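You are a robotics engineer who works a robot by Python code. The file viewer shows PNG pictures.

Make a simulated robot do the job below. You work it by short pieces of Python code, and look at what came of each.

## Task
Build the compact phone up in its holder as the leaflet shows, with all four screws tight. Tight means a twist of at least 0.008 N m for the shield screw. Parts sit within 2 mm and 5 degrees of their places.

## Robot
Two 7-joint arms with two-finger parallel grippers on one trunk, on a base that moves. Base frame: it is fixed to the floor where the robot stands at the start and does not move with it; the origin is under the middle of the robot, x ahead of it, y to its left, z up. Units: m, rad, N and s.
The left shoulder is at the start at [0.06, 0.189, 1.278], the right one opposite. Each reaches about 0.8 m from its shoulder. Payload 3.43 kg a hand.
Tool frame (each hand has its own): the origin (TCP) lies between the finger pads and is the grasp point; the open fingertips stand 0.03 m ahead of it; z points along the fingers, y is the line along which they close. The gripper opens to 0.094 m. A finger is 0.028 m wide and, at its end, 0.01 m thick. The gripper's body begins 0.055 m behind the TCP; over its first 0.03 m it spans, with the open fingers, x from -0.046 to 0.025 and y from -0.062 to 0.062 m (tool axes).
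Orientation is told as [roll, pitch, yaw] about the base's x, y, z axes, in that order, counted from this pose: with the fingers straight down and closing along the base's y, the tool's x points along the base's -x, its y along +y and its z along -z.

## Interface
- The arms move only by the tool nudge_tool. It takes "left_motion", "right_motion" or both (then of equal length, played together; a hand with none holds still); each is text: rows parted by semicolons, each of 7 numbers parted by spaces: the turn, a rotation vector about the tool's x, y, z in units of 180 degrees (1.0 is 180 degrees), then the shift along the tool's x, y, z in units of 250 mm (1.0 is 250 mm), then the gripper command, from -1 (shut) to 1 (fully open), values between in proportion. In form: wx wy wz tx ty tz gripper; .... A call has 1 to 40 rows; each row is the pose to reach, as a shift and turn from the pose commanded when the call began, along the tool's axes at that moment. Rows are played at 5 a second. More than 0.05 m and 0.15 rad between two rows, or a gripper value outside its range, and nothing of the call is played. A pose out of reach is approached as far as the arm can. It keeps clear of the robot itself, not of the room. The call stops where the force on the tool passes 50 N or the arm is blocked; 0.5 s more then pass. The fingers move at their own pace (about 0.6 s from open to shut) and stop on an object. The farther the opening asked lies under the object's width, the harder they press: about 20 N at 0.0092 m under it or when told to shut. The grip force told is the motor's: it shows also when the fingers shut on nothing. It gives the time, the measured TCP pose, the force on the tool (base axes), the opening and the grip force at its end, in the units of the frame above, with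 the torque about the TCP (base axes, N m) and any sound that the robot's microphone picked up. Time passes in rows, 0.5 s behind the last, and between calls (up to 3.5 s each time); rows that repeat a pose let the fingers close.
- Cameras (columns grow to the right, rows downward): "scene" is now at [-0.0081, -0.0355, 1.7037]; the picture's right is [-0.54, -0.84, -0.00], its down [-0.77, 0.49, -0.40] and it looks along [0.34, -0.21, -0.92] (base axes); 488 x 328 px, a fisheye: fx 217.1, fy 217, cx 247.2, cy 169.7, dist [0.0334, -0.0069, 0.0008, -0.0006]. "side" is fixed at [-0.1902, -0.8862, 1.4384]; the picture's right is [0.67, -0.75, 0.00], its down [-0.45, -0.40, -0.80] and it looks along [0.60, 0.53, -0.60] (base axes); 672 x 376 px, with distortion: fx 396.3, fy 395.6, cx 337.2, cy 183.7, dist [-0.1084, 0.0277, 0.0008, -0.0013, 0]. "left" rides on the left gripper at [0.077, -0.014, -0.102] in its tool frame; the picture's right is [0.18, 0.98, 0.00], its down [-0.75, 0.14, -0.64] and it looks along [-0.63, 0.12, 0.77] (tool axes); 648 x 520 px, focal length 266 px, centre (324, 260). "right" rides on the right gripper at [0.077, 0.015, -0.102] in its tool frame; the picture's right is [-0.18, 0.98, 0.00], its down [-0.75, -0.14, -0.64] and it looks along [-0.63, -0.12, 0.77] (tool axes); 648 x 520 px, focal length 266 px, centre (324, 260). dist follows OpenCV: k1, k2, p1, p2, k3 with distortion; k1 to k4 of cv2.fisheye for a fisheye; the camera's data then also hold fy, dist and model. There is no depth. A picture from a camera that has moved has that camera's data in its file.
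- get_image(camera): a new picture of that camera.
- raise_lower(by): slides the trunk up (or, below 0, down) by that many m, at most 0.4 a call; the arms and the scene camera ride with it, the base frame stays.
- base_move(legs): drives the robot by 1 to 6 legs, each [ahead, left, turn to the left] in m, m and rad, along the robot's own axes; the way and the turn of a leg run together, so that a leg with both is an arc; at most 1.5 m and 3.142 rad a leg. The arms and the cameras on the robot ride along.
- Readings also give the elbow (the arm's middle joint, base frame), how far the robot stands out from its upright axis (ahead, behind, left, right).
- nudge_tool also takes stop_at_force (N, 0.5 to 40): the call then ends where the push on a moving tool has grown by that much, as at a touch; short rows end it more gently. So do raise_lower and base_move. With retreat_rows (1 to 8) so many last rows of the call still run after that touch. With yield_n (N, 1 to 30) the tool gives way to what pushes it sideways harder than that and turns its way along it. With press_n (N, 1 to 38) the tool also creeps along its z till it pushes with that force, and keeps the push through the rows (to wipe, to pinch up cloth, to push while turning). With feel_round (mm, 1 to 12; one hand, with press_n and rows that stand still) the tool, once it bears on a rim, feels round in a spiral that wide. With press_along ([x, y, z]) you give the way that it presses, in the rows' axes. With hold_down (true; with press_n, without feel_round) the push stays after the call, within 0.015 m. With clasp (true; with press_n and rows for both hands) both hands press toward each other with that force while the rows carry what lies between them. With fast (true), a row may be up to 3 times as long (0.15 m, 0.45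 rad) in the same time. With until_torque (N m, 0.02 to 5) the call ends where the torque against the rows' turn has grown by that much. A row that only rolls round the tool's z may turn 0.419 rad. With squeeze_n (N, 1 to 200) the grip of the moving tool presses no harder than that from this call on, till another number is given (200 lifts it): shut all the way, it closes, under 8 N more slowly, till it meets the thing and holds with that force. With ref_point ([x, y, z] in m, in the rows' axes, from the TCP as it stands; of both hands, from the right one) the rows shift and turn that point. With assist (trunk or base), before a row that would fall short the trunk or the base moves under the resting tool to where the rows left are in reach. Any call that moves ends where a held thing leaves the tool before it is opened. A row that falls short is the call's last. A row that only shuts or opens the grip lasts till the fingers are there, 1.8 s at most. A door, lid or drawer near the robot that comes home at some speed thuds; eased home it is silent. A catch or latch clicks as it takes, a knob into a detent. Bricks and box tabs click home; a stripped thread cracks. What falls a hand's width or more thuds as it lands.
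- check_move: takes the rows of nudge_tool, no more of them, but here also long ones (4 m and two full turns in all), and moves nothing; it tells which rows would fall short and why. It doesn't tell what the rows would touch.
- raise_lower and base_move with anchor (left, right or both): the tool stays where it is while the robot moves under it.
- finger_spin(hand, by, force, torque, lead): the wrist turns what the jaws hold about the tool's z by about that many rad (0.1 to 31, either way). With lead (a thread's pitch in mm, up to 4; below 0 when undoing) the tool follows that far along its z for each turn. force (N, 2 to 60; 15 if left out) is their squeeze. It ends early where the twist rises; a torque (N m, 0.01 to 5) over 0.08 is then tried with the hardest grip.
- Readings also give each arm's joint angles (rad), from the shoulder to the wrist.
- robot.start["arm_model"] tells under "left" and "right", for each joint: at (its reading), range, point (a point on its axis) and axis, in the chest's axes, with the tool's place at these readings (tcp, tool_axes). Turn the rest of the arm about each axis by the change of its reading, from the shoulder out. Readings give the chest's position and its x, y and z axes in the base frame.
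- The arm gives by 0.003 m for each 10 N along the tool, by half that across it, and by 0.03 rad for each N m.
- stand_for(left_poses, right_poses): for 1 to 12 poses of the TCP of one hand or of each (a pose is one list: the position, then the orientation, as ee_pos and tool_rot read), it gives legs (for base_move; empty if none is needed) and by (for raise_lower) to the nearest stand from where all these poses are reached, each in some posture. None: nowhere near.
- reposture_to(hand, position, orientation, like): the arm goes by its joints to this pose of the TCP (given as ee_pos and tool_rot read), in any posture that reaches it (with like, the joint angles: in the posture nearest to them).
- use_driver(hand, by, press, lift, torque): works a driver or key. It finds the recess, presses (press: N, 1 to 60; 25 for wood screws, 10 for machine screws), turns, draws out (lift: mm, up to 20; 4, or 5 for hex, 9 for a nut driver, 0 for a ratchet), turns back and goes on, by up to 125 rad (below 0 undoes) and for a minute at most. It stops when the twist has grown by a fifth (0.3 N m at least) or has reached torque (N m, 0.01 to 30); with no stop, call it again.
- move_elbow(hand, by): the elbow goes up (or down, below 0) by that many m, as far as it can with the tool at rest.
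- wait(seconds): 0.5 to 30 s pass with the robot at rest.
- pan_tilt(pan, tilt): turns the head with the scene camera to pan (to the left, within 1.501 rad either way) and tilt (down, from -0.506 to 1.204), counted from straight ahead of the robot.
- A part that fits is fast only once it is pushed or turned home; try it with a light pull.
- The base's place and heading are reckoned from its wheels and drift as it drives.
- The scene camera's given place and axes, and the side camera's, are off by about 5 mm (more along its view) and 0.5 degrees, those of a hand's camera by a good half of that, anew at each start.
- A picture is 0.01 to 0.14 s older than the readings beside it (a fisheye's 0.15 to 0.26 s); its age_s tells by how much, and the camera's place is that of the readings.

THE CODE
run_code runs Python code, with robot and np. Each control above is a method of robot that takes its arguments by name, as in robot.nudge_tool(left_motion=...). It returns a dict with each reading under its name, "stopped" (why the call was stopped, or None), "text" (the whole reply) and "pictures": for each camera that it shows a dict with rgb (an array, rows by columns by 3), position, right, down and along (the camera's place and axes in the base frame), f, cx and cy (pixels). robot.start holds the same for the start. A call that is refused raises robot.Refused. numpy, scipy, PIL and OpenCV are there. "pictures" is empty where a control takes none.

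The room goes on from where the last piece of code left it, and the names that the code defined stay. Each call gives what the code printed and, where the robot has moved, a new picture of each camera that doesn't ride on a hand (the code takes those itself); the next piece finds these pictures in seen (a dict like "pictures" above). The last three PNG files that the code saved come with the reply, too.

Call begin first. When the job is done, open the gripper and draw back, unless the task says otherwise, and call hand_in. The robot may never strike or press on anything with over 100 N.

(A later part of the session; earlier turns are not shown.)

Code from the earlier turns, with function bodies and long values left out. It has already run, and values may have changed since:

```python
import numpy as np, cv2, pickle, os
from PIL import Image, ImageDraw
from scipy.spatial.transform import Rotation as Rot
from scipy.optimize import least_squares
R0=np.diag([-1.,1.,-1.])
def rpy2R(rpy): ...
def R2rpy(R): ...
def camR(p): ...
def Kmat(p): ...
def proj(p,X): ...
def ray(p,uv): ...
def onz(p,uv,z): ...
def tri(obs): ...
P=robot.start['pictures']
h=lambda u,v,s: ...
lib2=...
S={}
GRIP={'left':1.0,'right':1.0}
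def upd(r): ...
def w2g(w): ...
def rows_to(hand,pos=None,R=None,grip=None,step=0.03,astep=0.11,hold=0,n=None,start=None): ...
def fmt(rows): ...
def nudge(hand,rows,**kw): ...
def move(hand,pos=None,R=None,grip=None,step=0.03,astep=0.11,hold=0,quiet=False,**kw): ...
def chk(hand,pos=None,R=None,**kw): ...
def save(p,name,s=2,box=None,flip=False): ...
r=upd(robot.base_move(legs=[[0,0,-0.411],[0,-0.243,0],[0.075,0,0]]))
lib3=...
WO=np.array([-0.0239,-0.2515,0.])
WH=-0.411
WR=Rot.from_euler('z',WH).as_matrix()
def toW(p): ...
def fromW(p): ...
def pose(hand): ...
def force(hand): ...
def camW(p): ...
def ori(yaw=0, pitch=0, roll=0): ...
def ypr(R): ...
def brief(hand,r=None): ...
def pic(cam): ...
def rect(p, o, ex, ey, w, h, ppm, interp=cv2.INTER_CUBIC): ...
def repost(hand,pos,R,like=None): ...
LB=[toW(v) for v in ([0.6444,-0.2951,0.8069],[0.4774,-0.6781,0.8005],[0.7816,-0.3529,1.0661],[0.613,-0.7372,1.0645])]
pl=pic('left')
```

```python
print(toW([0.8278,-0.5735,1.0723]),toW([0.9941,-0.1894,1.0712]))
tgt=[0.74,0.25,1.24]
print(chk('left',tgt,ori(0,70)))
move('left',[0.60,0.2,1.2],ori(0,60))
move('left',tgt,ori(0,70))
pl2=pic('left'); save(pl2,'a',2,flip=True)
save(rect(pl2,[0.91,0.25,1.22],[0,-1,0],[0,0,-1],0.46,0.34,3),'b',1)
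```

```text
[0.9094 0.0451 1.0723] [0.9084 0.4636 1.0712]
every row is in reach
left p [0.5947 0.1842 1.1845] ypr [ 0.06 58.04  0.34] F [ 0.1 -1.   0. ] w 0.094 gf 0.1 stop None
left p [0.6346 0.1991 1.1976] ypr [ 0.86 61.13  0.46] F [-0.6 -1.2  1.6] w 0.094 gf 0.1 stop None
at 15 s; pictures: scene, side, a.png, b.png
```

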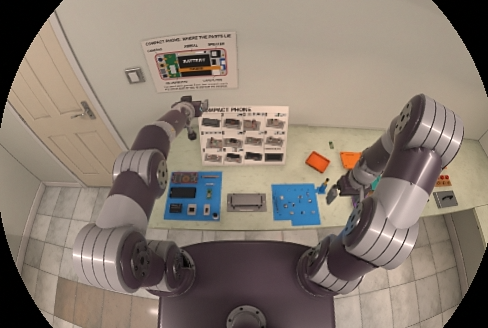

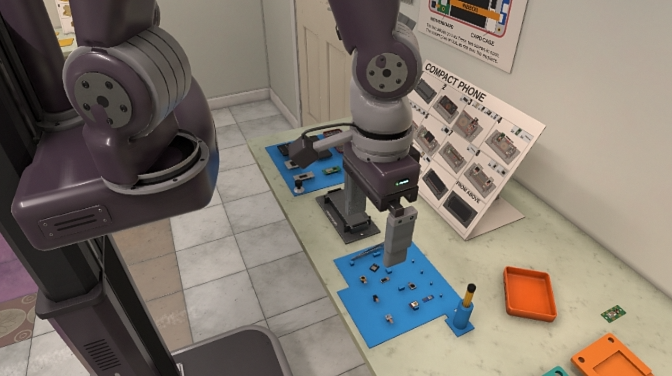

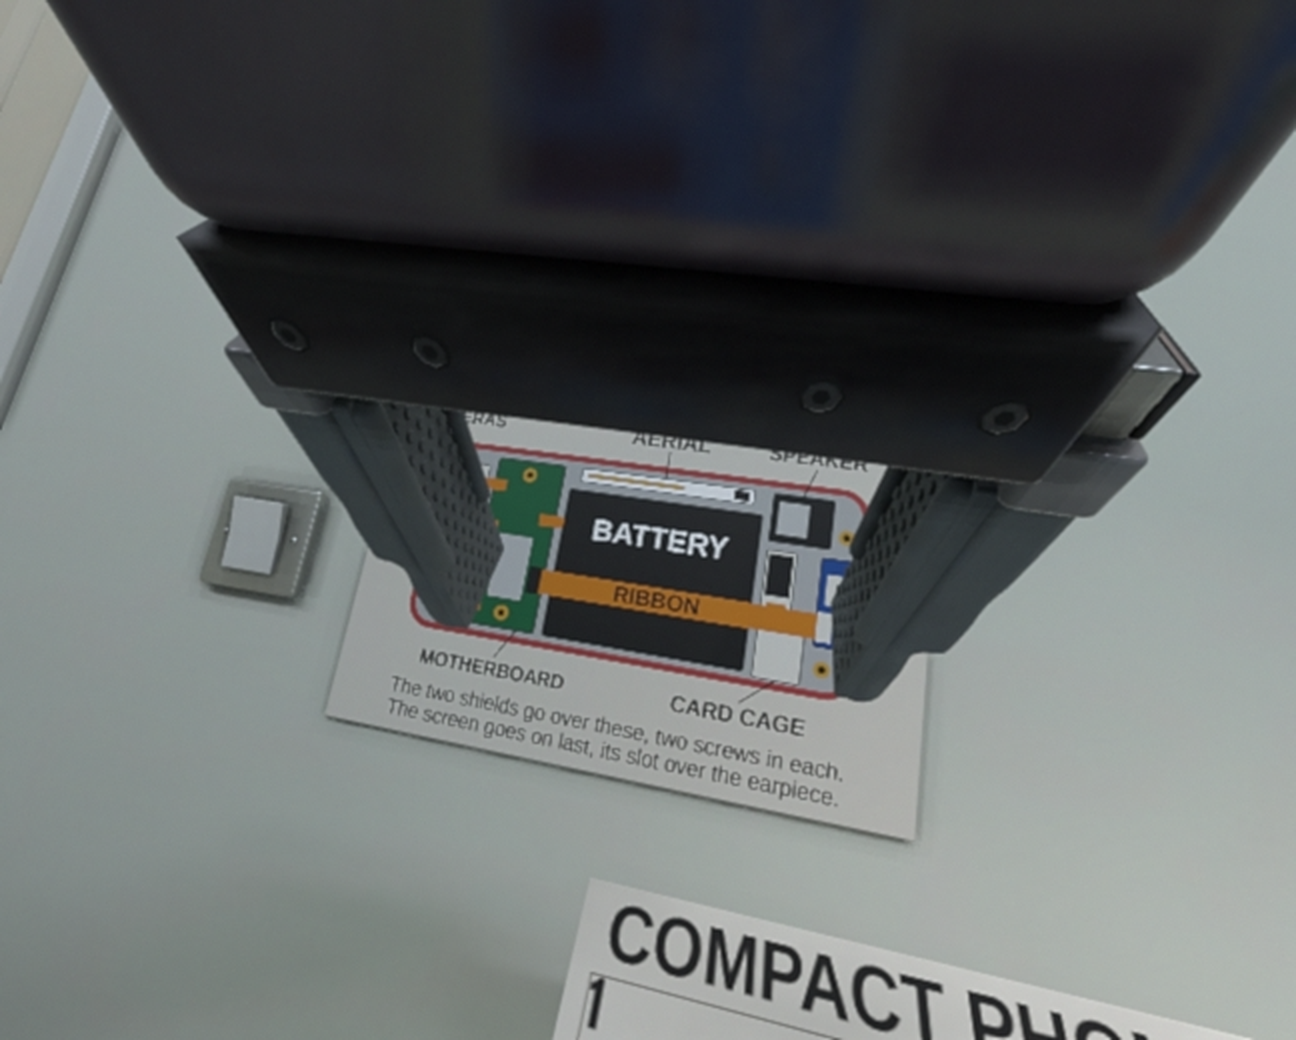

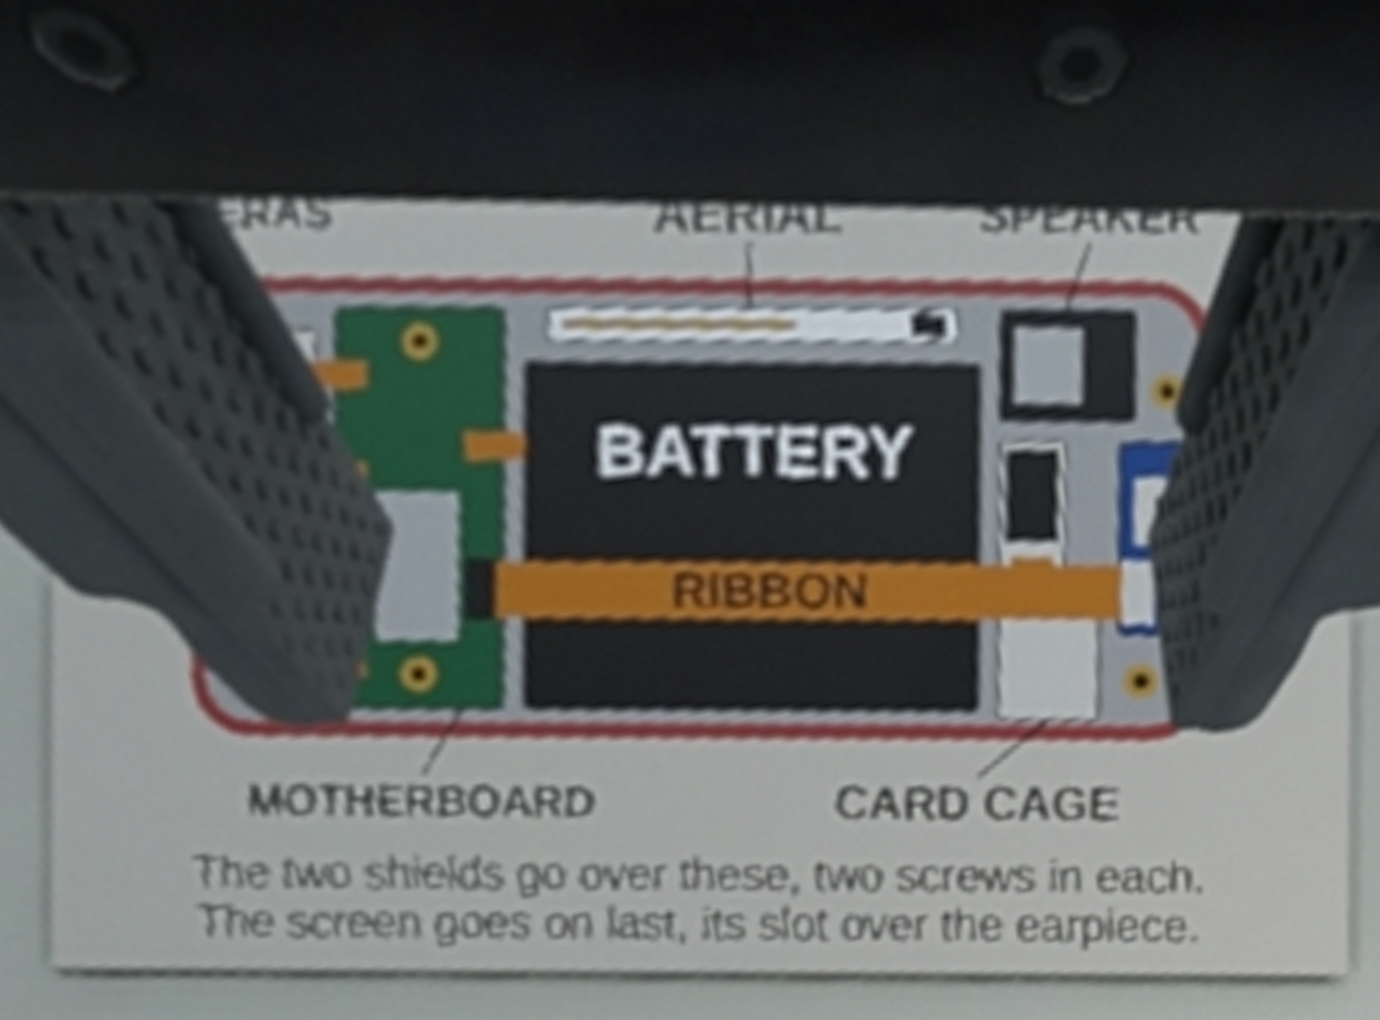

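```python
print(S['text']); print(robot.wait(seconds=0.5)['text'])
```

```text
time: 14.7
left_ee_pos: [0.6374, -0.3225, 1.1976]
left_tool_rot: [0.008, -1.067, -0.396]
left_force: [-1.0, -0.9, 1.6]
left_wrist_torque: [0.01, -0.01, 0.0]
left_gripper_width: 0.094
left_gripper_force: 0.1
left_joint angles: [0.019, -0.099, 1.672, 0.518, -2.843, 0.017, 2.843]
left_elbow: [0.2395, -0.158, 1.4017]
left hand out of reach, approached as far as the arm can: row 2 (row 2: joint 3, 5 at its end (1 is at the shoulder); short by 0.009 m and 0.017 rad)
right_ee_pos: [0.1168, -0.6702, 1.1012]
right_tool_rot: [0.002, 0.002, -0.412]
right_force: [-0.1, -0.8, -0.1]
right_wrist_torque: [-0.01, 0.0, 0.03]
right_gripper_width: 0.0939
right_gripper_force: 0.0
right_joint angles: [0.534, 0.152, 0.454, 2.161, 0.002, 0.375, -0.536]
right_elbow: [0.0376, -0.5643, 1.5446]
left joints allow a turn about the tool's z of: [5.76, -0.873]
trunk travel left (down, up): [-0.85, 0.14]
robot x, y, heading: [-0.0241, -0.2514, -0.411]
stands out: [0.67, 0.263, 0.265, 0.391]
chest position: [-0.0231, -0.2503, 1.2775]
chest axes: [[0.9159, -0.4014, -0.0014], [0.4014, 0.9159, 0.0003], [0.0011, -0.0009, 1.0]]
head pan, tilt: [-0.002, 1.0]
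time: 15.2
left_ee_pos: [0.6388, -0.3213, 1.1973]
left_tool_rot: [0.008, -1.067, -0.396]
left_force: [-0.2, -0.8, -0.4]
left_mean force: [0.18, 0.04, 0.15]
left_wrist_torque: [0.01, -0.01, 0.03]
left_gripper_width: 0.094
left_gripper_force: 0.1
left_joint angles: [0.019, -0.096, 1.67, 0.517, -2.843, 0.019, 2.843]
left_elbow: [0.2395, -0.158, 1.4017]
right_ee_pos: [0.1173, -0.6705, 1.101]
right_tool_rot: [0.002, 0.002, -0.411]
right_force: [-0.5, 0.0, 0.4]
right_mean force: [-0.15, -0.13, 0.42]
right_wrist_torque: [-0.01, 0.02, 0.01]
right_gripper_width: 0.0939
right_gripper_force: 0.1
right_joint angles: [0.532, 0.154, 0.454, 2.159, 0.002, 0.377, -0.534]
right_elbow: [0.0376, -0.5643, 1.5446]
trunk travel left (down, up): [-0.85, 0.14]
robot x, y, heading: [-0.0241, -0.2514, -0.411]
stands out: [0.671, 0.263, 0.265, 0.391]
chest position: [-0.0231, -0.2503, 1.2781]
chest axes: [[0.9159, -0.4014, -0.0016], [0.4014, 0.9159, 0.0003], [0.0013, -0.001, 1.0]]
head pan, tilt: [-0.002, 1.0]
at 15 s; pictures: scene, side
```

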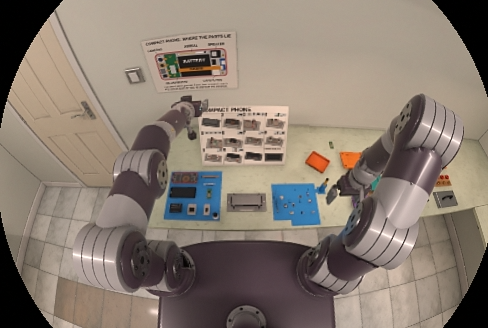

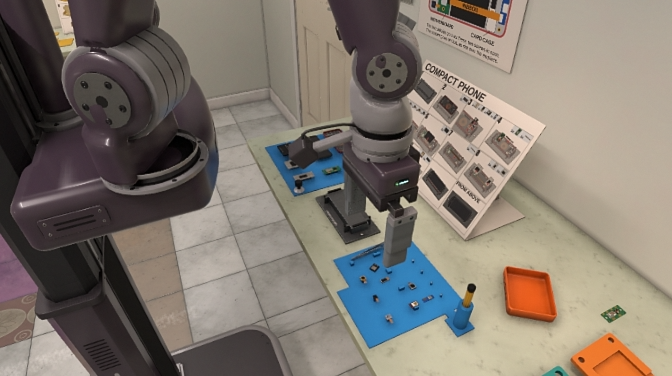

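```python
lib4 = r'''
AM=robot.start['arm_model']
def fk_chest(hand,q,allpts=False):
    m=AM[hand]; R=np.eye(3); t=np.zeros(3); pts=[]
    for i in range(7):
        a=np.array(m['axis'][i]); a/=np.linalg.norm(a); c=np.array(m['point'][i])
        pts.append(R@c+t)
        Ri=Rot.from_rotvec(a*(q[i]-m['at'][i])).as_matrix()
        t=R@(c-Ri@c)+t; R=R@Ri
    p=R@np.array(m['tcp'])+t; Rt=R@np.array(m['tool_axes']).T
    return (p,Rt,np.array(pts)) if allpts else (p,Rt)
def chest():
    return toW(S['chest position']), WR.T@np.array(S['chest axes']).T
def fk(hand,q,dz=0):
    c,C=chest(); p,R,pts=fk_chest(hand,q,True); c=c+[0,0,dz]
    return c+C@p, C@R, c+pts@C.T
def ik(hand,pos,R,q0=None,dz=0,margin=0.05):
    rg=np.array(AM[hand]['range']); lo=rg[:,0]+margin; hi=rg[:,1]-margin
    q0=np.clip(np.array(S[hand+'_joint angles'] if q0 is None else q0,float),lo+1e-3,hi-1e-3)
    def f(q):
        p,Rt,_=fk(hand,q,dz)
        return np.r_[(p-pos)*100,Rot.from_matrix(Rt@R.T).as_rotvec()*20,(q-q0)*0.02]
    s=least_squares(f,q0,bounds=(lo,hi)); e=f(s.x)
    return s.x,np.linalg.norm(e[:3])*10,np.degrees(np.linalg.norm(e[3:6])/20)
STD=('time','ee_pos','tool_rot','_force','wrist_torque','gripper_width','joint angles','_elbow','joints allow','trunk travel','robot x','stands out','chest ','head pan','mean force')
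def extra(r):
    return [l for l in r['text'].split('\n') if not any(k in l.split(':')[0] for k in STD) or ':' not in l]
def upd(r):
    for k,v in r.items():
        if k not in ('pictures',): S[k]=v
    if 'text' in r:
        for l in extra(r):
            if l.strip(): print('  >>',l)
    return r
def settle(t=0.5): return upd(robot.wait(seconds=t))
def qs(hand): return np.array(S[hand+'_joint angles'])
'''
open('lib4.py','w').write(lib4); exec(lib4)
settle()
for hd in('left','right'): print(fk(hd,qs(hd))[0],pose(hd)[0])
q,e1,e2=ik('left',np.array([0.55,0.25,1.15]),ori(0,30),[0,0.6,0.3,1.4,0,0.3,0]); print(q,e1,e2)
repost('left',[0.55,0.25,1.15],ori(0,30),q); print(qs('left'))
q,e1,e2=ik('left',np.array([0.70,0.25,1.25]),ori(0,85),[0,0.6,0.3,1.4,0,-0.8,0]); print(q,e1,e2)
```

```text
[0.6343 0.2032 1.1965] [0.6353 0.2007 1.1972]
[ 0.2948 -0.3251  1.1021] [ 0.2968 -0.3277  1.101 ]
[ 0.1494  0.2872  0.5689  1.5649  0.3486  0.2133 -0.4698] 0.00032788991958818744 0.00031013406880382033
left p [0.5497 0.2504 1.1505] ypr [-0.   29.79 -0.06] F [-0.9 -0.8  0.5] w 0.094 gf 0.0 stop None
[ 0.159  0.194  0.836  1.372  0.339  0.237 -0.468]
[ 0.1333  0.6773  0.3836  1.4609 -0.1709 -0.8708  0.0977] 4.139425200875047e-05 2.9967257087032313e-05
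at 19 s; pictures: scene, side
```

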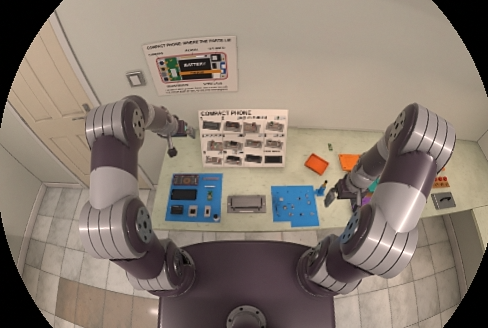

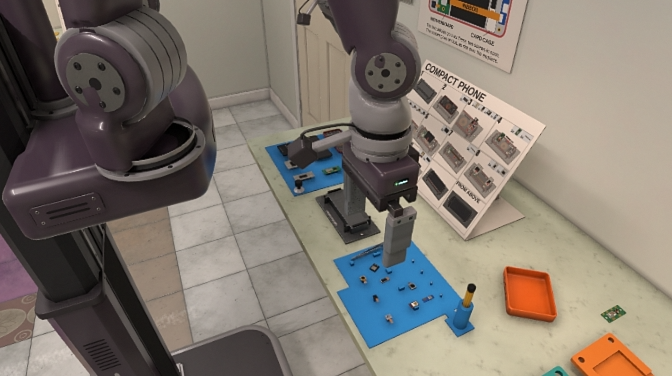

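```python
repost('left',[0.70,0.25,1.25],ori(0,85),q); print(qs('left'))
PP=[]
for y in (0.34,0.17):
    move('left',[0.78,y,1.25],ori(0,85)); settle()
    PP.append(pic('left'))
save(rect(PP[0],[0.91,0.33,1.22],[0,-1,0],[0,0,-1],0.30,0.32,4),'a',1)
save(rect(PP[1],[0.91,0.17,1.22],[0,-1,0],[0,0,-1],0.30,0.32,4),'b',1)
```

```text
left p [0.6995 0.25   1.2502] ypr [ 1.15 84.97 -1.2 ] F [-0.4  0.   0.8] w 0.094 gf 0.0 stop None
[ 0.143  0.513  0.763  1.175 -0.201 -0.801  0.129]
left p [0.7806 0.339  1.2512] ypr [ 0.34 84.97 -0.17] F [ 0.1 -0.4  0.5] w 0.094 gf 0.1 stop None
left p [0.7819 0.1714 1.2484] ypr [ 0.29 84.97 -0.11] F [ 0.  -0.3 -0.3] w 0.094 gf 0.1 stop None
at 27 s; pictures: scene, side, a.png, b.png
```

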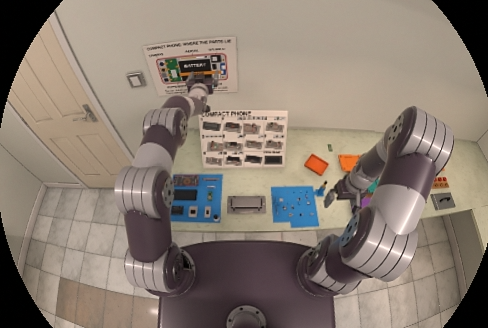

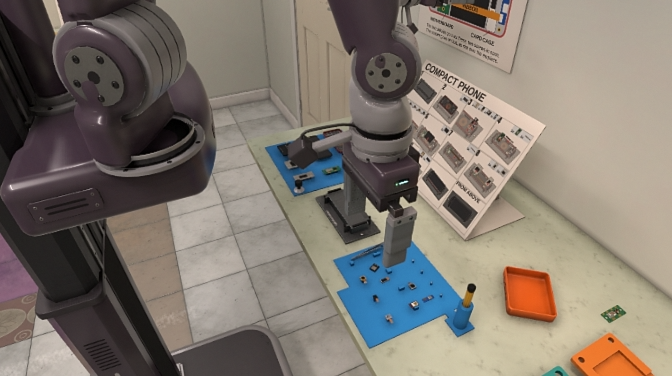

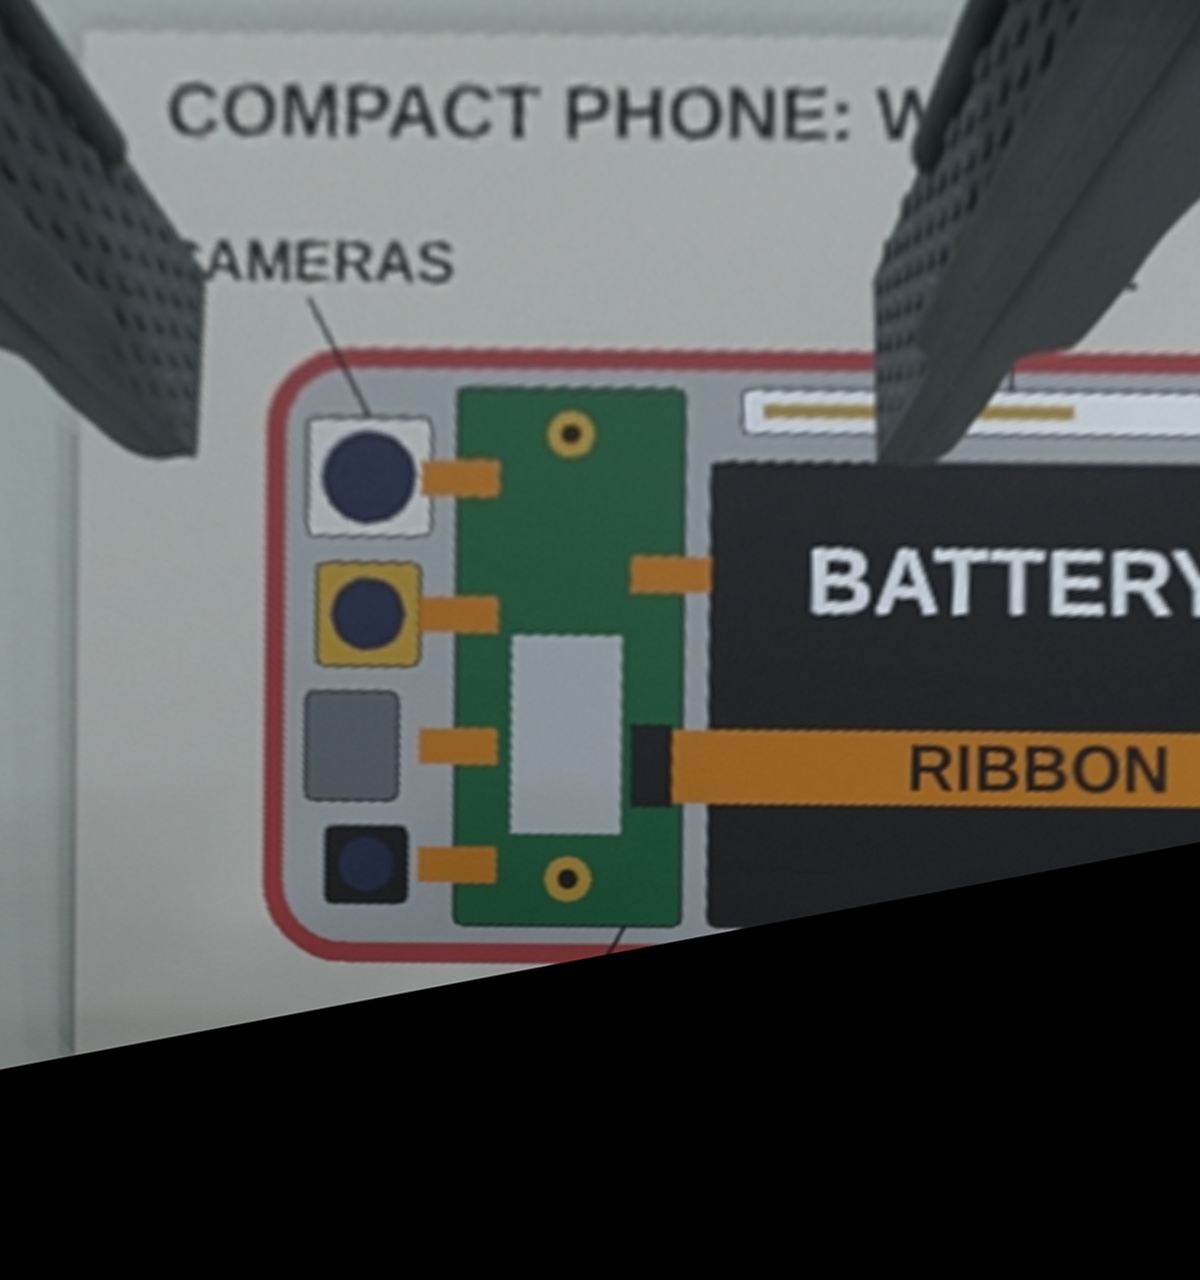

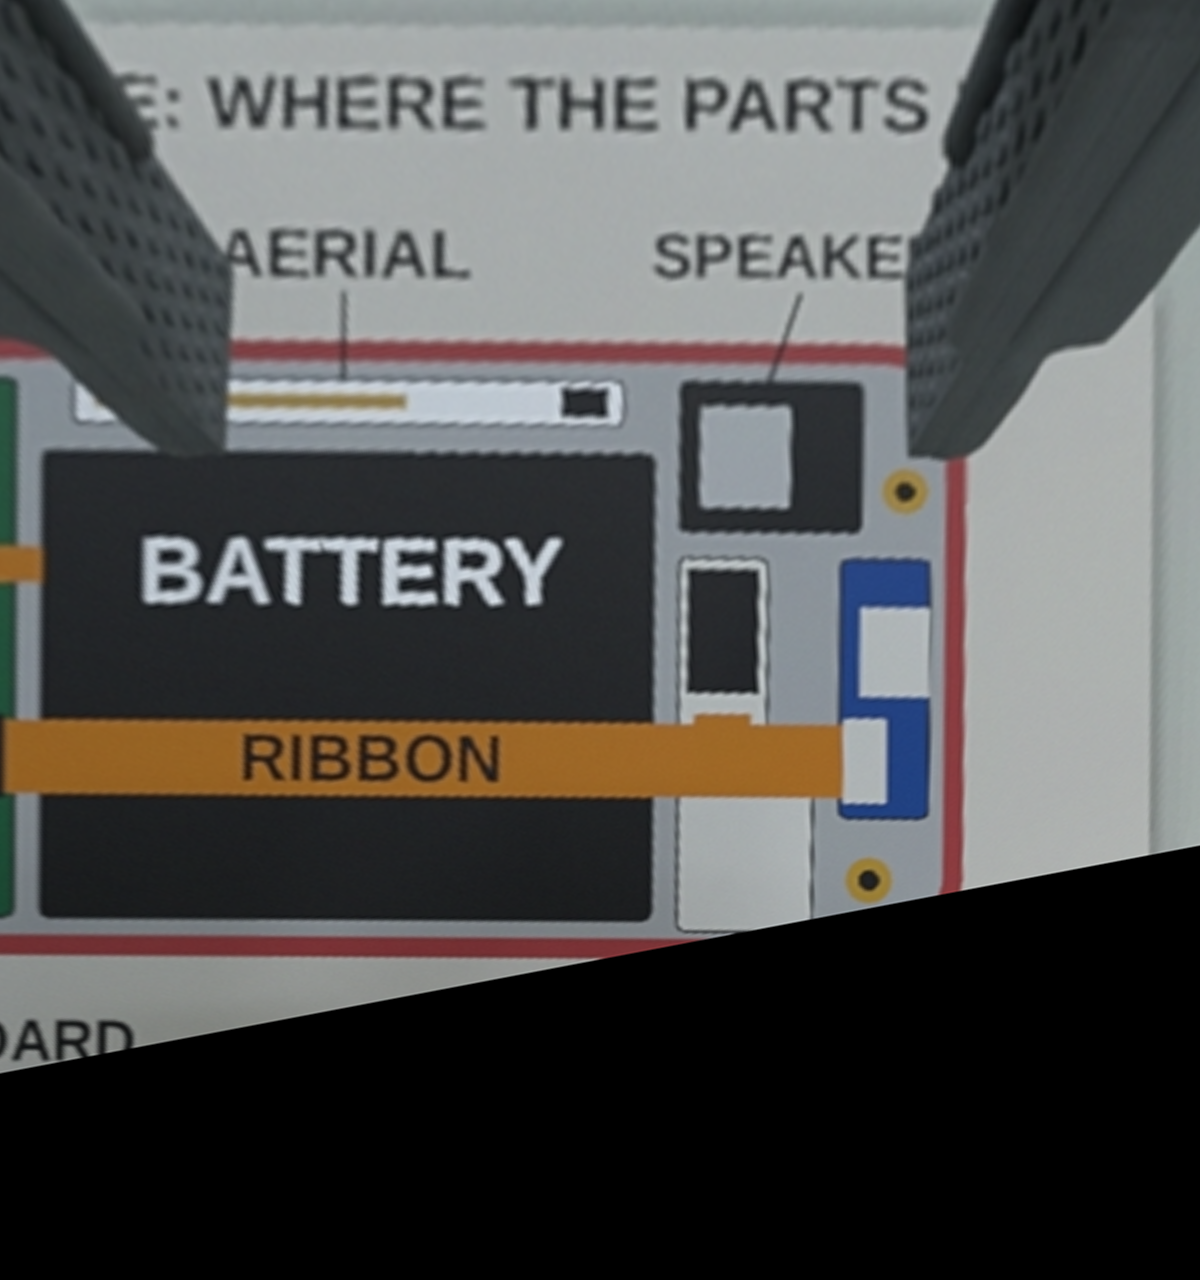

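```python
move('left',[0.68,0.27,1.25],ori(0,85))
q,e1,e2=ik('left',np.array([0.40,0.33,1.08]),ori(0,0),[0.3,0.5,0.3,1.8,0,0.6,-0.3]); print(q,e1,e2)
repost('left',[0.40,0.33,1.08],ori(0,0),q)
L0=np.array([0.630,0,0.803]); LU=np.array([0.492,0,0.870]); LN=np.array([-0.870,0,0.492])
def leafpose(y,s,pitch=80,gap=0.025,up=12,yaw=0):
    R=ori(yaw,pitch); c=np.array([0.077,0.015,-0.102])
    d=R@np.array([-np.sin(np.radians(up)),-0.1,np.cos(np.radians(up))])
    tips=[np.array([x,yy,0.03]) for x in(-0.014,0.014) for yy in (-0.057,0.057)]
    m=min(LN@(R@(t-c)) for t in tips)
    dist=gap-m
    T=L0+[0,y,0]+s*LU
    cam=T-d*dist/(-(LN@d))
    return cam-R@c,R
for y,s in [(-0.13,0.23),(0.07,0.23),(0.17,0.14),(-0.13,0.14),(0.07,0.06)]:
    p,R=leafpose(y,s); print(p,ik('right',p,R,[-0.2,0.9,0.5,1.5,0,-1.4,0]))
```

```text
left p [0.6784 0.269  1.2525] ypr [-0.86 84.74  0.46] F [ 0.2  0.8 -0.9] w 0.094 gf 0.1 stop None
[ 0.3871  0.5143  0.3603  1.837  -0.003   0.4285 -0.3823] 3.5856267558705535e-05 2.3312503231703002e-05
left p [0.3994 0.3305 1.0812] ypr [-0.11  0.17 -0.06] F [-0.6 -0.9  0.7] w 0.094 gf 0.2 stop None
[ 0.7065 -0.1299  1.056 ] (array([-0.1263,  1.2263,  0.327 ,  1.1769,  0.1461, -0.9891, -0.0573]), np.float64(0.00018658344246187355), np.float64(2.3249349726650675e-05))
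[0.7065 0.0701 1.056 ] (array([-0.5232,  1.4851,  0.1002,  0.8764,  0.7226, -0.8344, -0.4339]), np.float64(0.000641283767429063), np.float64(0.00017428684461261927))
[0.6622 0.1701 0.9777] (array([-0.718 ,  2.0642, -0.215 ,  0.3424,  1.1376, -0.7529, -0.8437]), np.float64(10.706209619589979), np.float64(2.04288465173526))
[ 0.6622 -0.1299  0.9777] (array([-0.1402,  1.393 ,  0.3734,  1.1285,  0.1485, -1.1528, -0.0348]), np.float64(0.0002005732791159389), np.float64(2.4651811106363527e-05))
[0.6228 0.0701 0.9081] (array([-0.6178,  1.8636,  0.0827,  0.7134,  0.7321, -1.0169, -0.318 ]), np.float64(0.0009021692716074466), np.float64(0.000219176689273003))
at 31 s; pictures: scene, side
```

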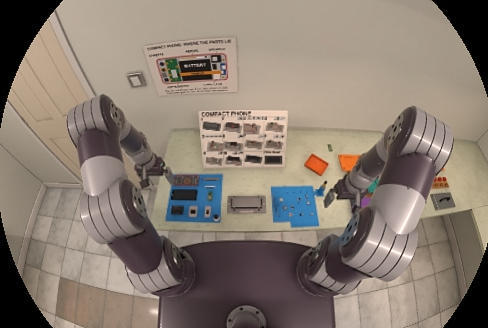

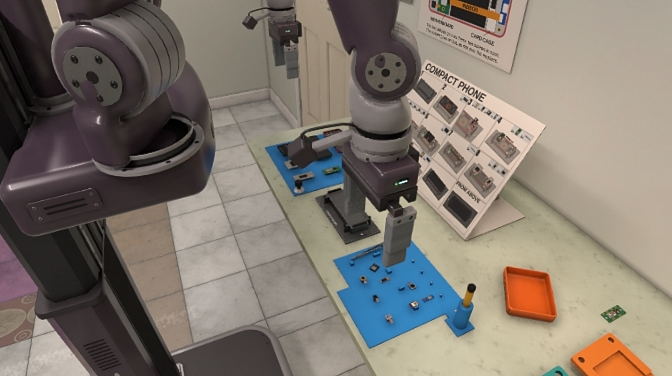

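```python
move('right',[0.33,-0.25,1.16]); move('left',[0.40,0.33,1.14])
upd(robot.raise_lower(by=-0.08)); brief('left'); brief('right')
p,R=leafpose(-0.10,0.23,gap=0.08)
q,e1,e2=ik('right',p,R,[-0.2,0.9,0.5,1.5,0,-1.2,0]); print(p,q,e1,e2)
repost('right',p,R,q); settle(); print(qs('right'))
pr=pic('right'); save(pr,'a',2,flip=True)
save(rect(pr,L0+0.15*LU+[0,0.018,0],[0,-1,0],-LU,0.46,0.34,3),'b',1)
```

```text
right p [ 0.3267 -0.2518  1.161 ] ypr [-0.06 -0.11  0.11] F [-0.1  0.6  0.3] w 0.0939 gf 0.1 stop None
left p [0.401  0.3298 1.1398] ypr [-0.06 -0.   -0.06] F [ 1.2  1.1 -0.3] w 0.094 gf 0.1 stop None
left p [0.4005 0.3307 1.0599] ypr [-0.06 -0.   -0.06] F [-0.6 -0.3  0.2] w 0.094 gf 0.0 stop None
right p [ 0.3267 -0.251   1.0827] ypr [-0.06 -0.11  0.  ] F [-0.2 -0.3  0.4] w 0.0939 gf 0.1 stop None
[ 0.642  -0.0935  1.0537] [-0.2386  0.8441  0.4709  1.5367  0.2593 -1.1155 -0.0724] 3.922729259943284e-05 3.092858401406505e-05
right p [ 0.6423 -0.0937  1.0541] ypr [-0.52 79.81  0.46] F [-0.5 -0.1 -0.5] w 0.0939 gf 0.1 stop None
[-0.244  0.798  0.538  1.496  0.269 -1.094 -0.08 ]
at 39 s; pictures: scene, side, a.png, b.png
```

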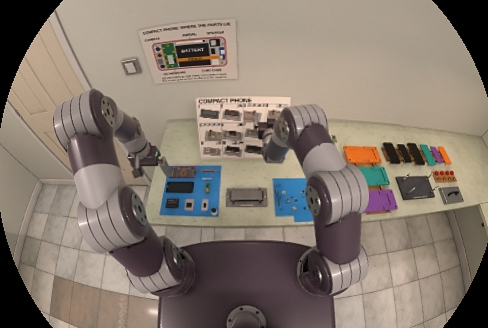

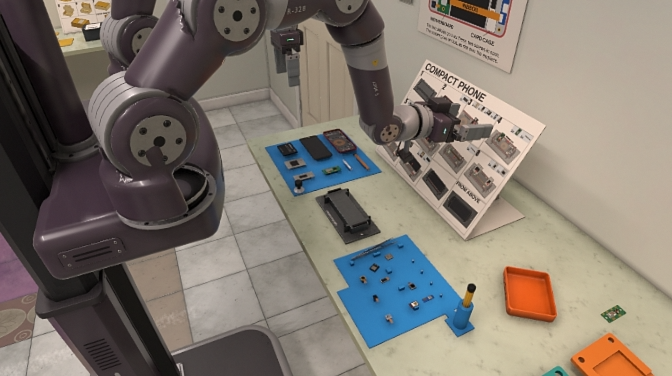

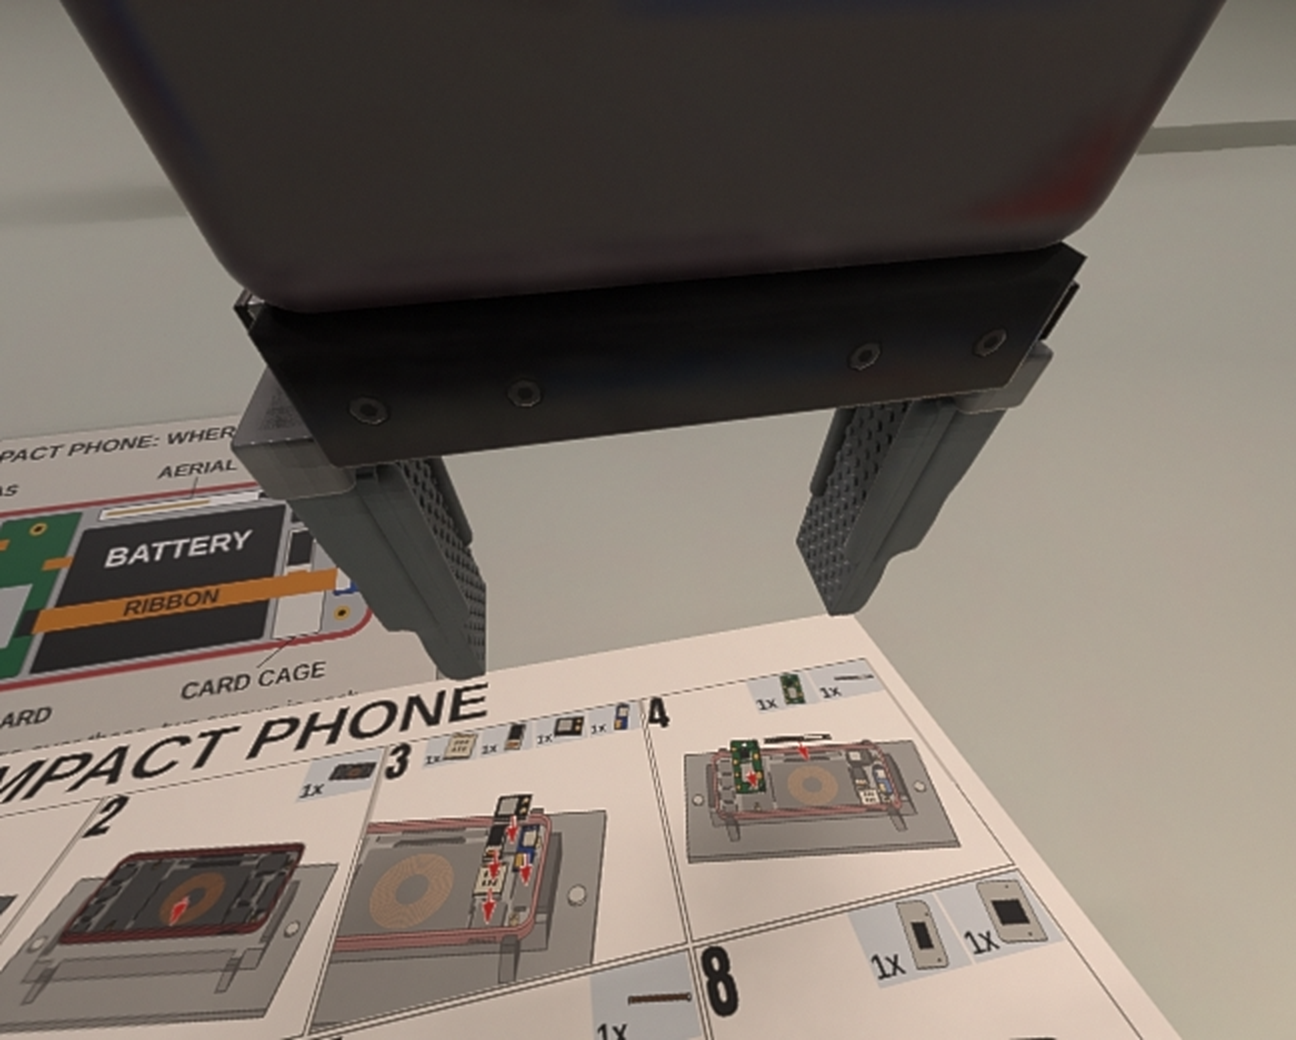

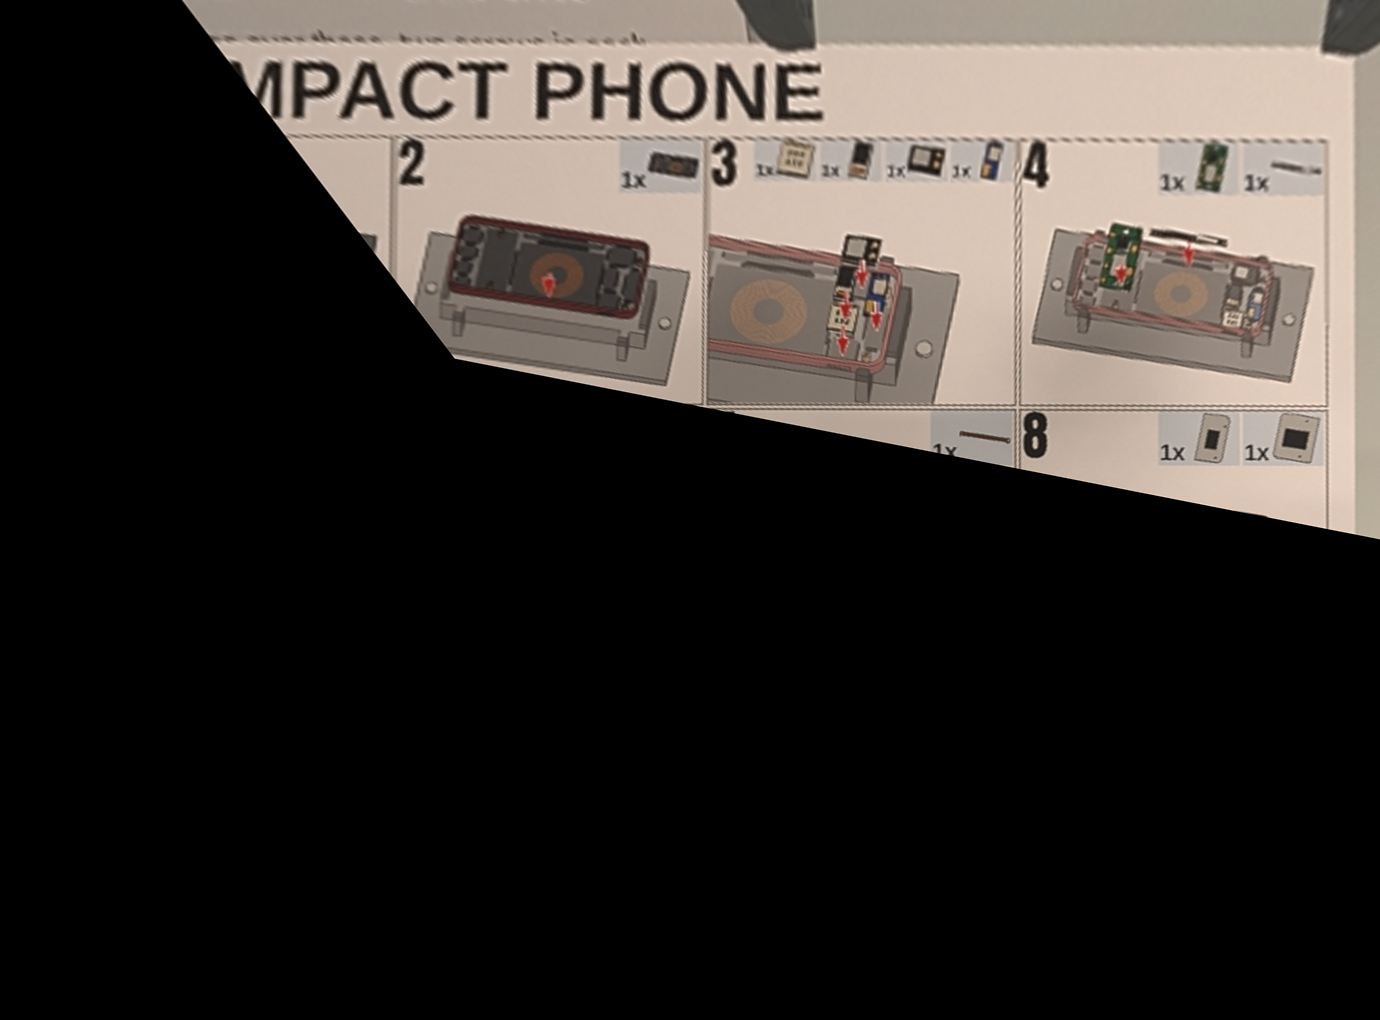

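```python
hf=lambda u,v,s=2:np.array([647,519])-h(u,v,s)
for a,b in [((690,945),(948,707)),((1014,866),(1172,745)),((868,658),(1137,572)),((388,745),(759,521)),((100,799),(592,497))]:
    X,e=tri([(pr,hf(*a)),(pl,hf(*b))]); print(X,e,'n',LN@(X-L0),'s',LU@(X-L0))
```

```text
[ 0.7008 -0.0894  0.9653] [array([ 0.5, -3.2]), array([-0.7,  1.1])] n 0.018282977460130984 s 0.1760754997025459
[ 0.6823 -0.1717  0.9703] [array([-0.5,  1.8]), array([ 1. , -0.5])] n 0.036803630532831685 s 0.17123241606839085
[ 0.7435 -0.1873  1.0376] [array([-1.3,  2. ]), array([ 2.2, -0.8])] n 0.016675050036017738 s 0.2599255117934489
[0.7529 0.0081 1.0383] [array([ 0.6, -1.2]), array([-0.5,  0.6])] n 0.008874799487152607 s 0.2651960324994204
[0.7547 0.1101 1.0387] [array([ 0.8, -1. ]), array([-0.3,  0.5])] n 0.007530585784501481 s 0.26643148463603833
at 39 s; pictures: none, as the robot has not moved
```

```python
p,R=leafpose(0.02,0.20,gap=0.08); move('right',p,R); settle(1.0); pr2=pic('right')
def match_rect(pa,pb,o,ex,ey,w,hh,ppm):
    A=rect(pa,o,ex,ey,w,hh,ppm);B=rect(pb,o,ex,ey,w,hh,ppm)
    sift=cv2.SIFT_create(); ka,da=sift.detectAndCompute(cv2.cvtColor(A,7),None); kb,db=sift.detectAndCompute(cv2.cvtColor(B,7),None)
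    ms=[m for m,n in cv2.BFMatcher().knnMatch(da,db,k=2) if m.distance<0.7*n.distance]
    f=lambda pt:np.asarray(o)+(pt[0]-(A.shape[1]-1)/2)/ppm/1000*np.asarray(ex)+(pt[1]-(A.shape[0]-1)/2)/ppm/1000*np.asarray(ey)
    return [(proj(pa,f(ka[m.queryIdx].pt)),proj(pb,f(kb[m.trainIdx].pt))) for m in ms if np.linalg.norm(np.subtract(ka[m.queryIdx].pt,kb[m.trainIdx].pt))<ppm*25]
M=match_rect(pr,pr2,L0+0.15*LU,[0,-1,0],-LU,0.46,0.34,3)
T=[tri([(pr,a),(pr2,b)]) for a,b in M]
X=np.array([t[0] for t in T]); E=np.array([np.r_[t[1][0],t[1][1]] for t in T])
print(len(X),np.percentile((X-L0)@LN,[10,25,50,75,90]),np.median(E,0))
```

```text
right p [0.6278 0.0248 1.0265] ypr [ 0.06 80.21 -0.11] F [0.5 1.  0.7] w 0.0939 gf 0.0 stop None
252 [0.0031 0.0034 0.0036 0.0039 0.0042] [-0.3 -1.2  0.4  0.9]
at 42 s; pictures: scene, side
```

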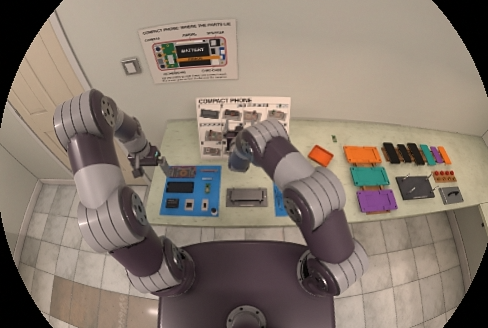

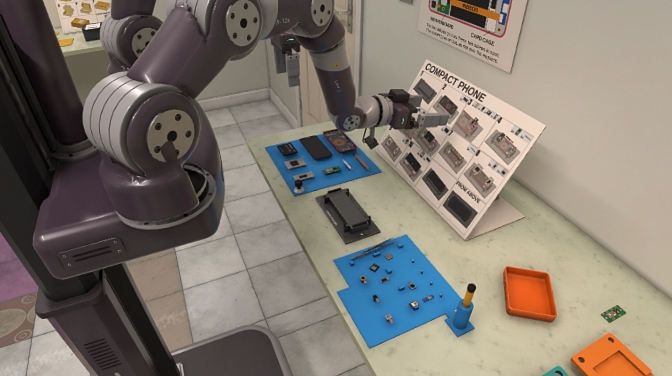

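```python
L0=L0+0.0036*LN
cols=[0.169,0.065,-0.039,-0.143]; rowsS=[0.23,0.14,0.05]
LP={}
def scanpanel(i,pitch=85,gap=0.015,up=14,yaw=0,dy=0,ds=0):
    y=cols[(i-1)%4]+dy; s=rowsS[(i-1)//4]+ds
    p,R=leafpose(y,s,pitch,gap,up,yaw)
    q,e1,e2=ik('right',p,R)
    cam=p+R@np.array([0.077,0.015,-0.102])
    if e1>0.5 or cam[2]<0.875: print('skip',i,e1,cam); return
    move('right',p,R,stop_at_force=6,quiet=True); settle()
    pp=pic('right'); LP.setdefault(i,[]).append(pp); return pp
def showpanel(i,pp,ppm=9):
    return rect(pp,L0+[0,cols[(i-1)%4],0]+rowsS[(i-1)//4]*LU,[0,-1,0],-LU,0.11,0.096,ppm)
for i,n in ((2,'a'),(3,'b'),(4,'c')):
    pp=scanpanel(i); save(showpanel(i,pp),n,1)
```

```text
at 57 s; pictures: scene, side, a.png, b.png, c.png
```

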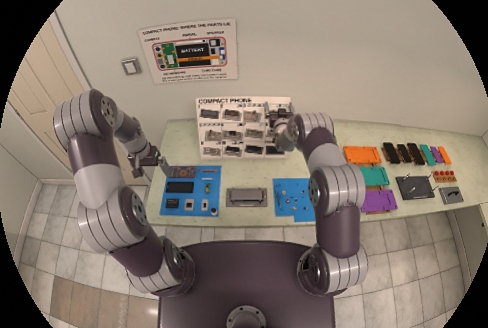

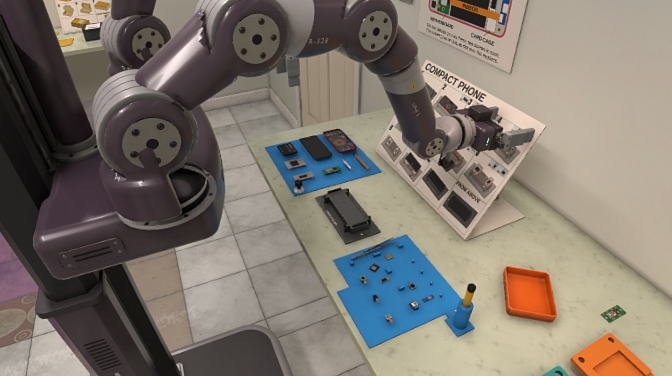

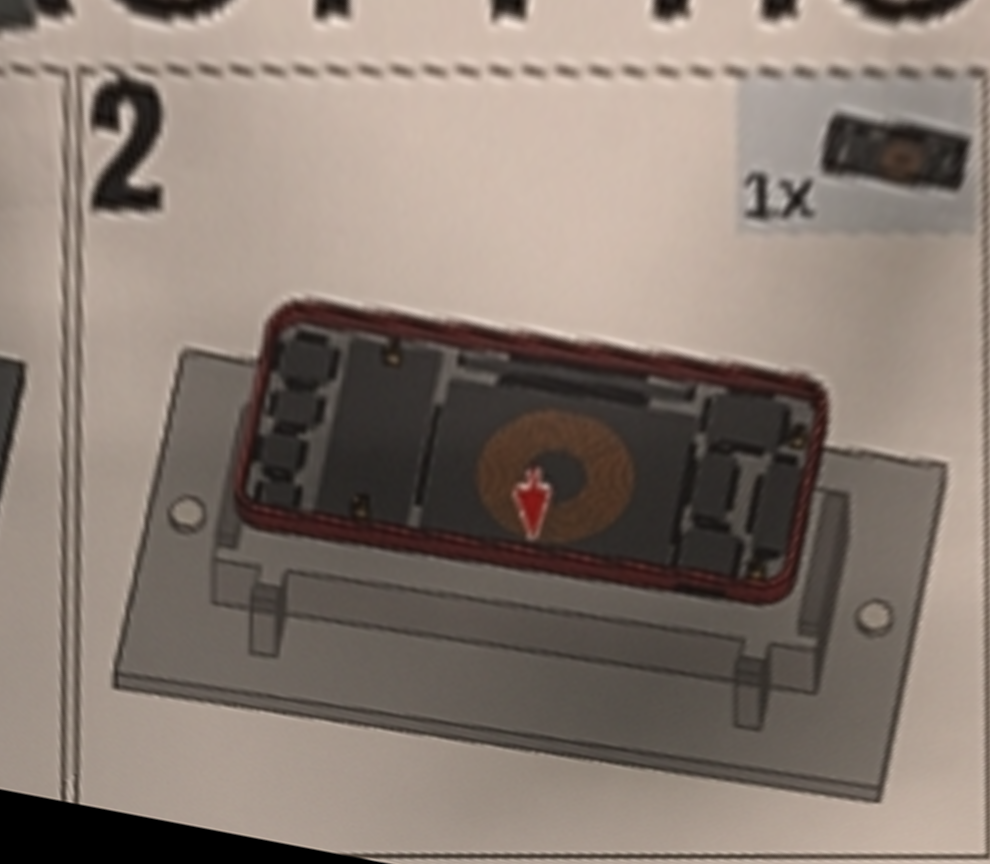

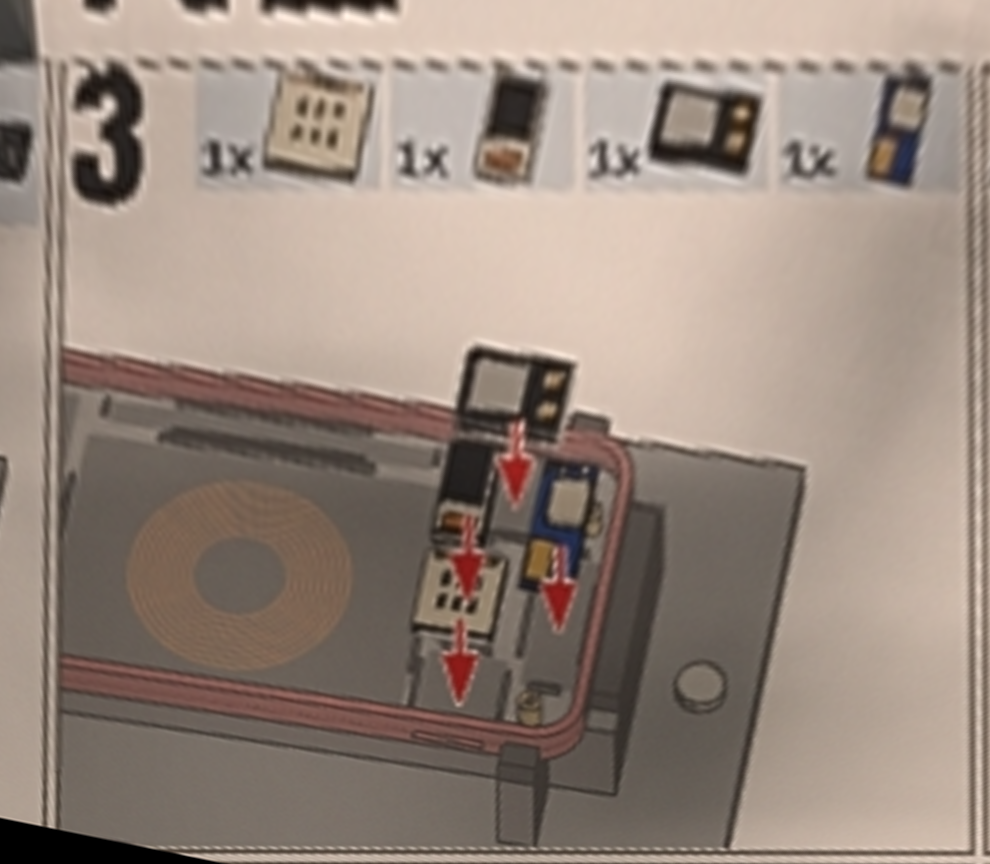

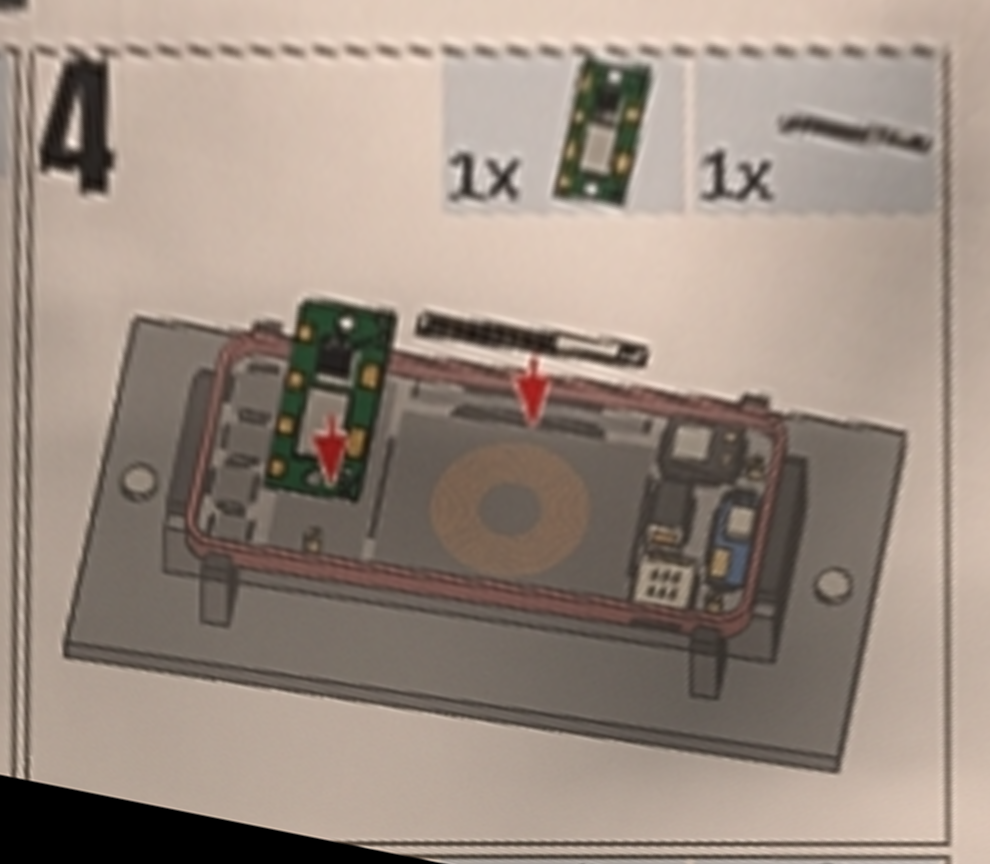

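```python
for i,n in ((8,'c'),(7,'b'),(6,'a')):
    pp=scanpanel(i); save(showpanel(i,pp),n,1)
```

```text
at 72 s; pictures: scene, side, c.png, b.png, a.png
```

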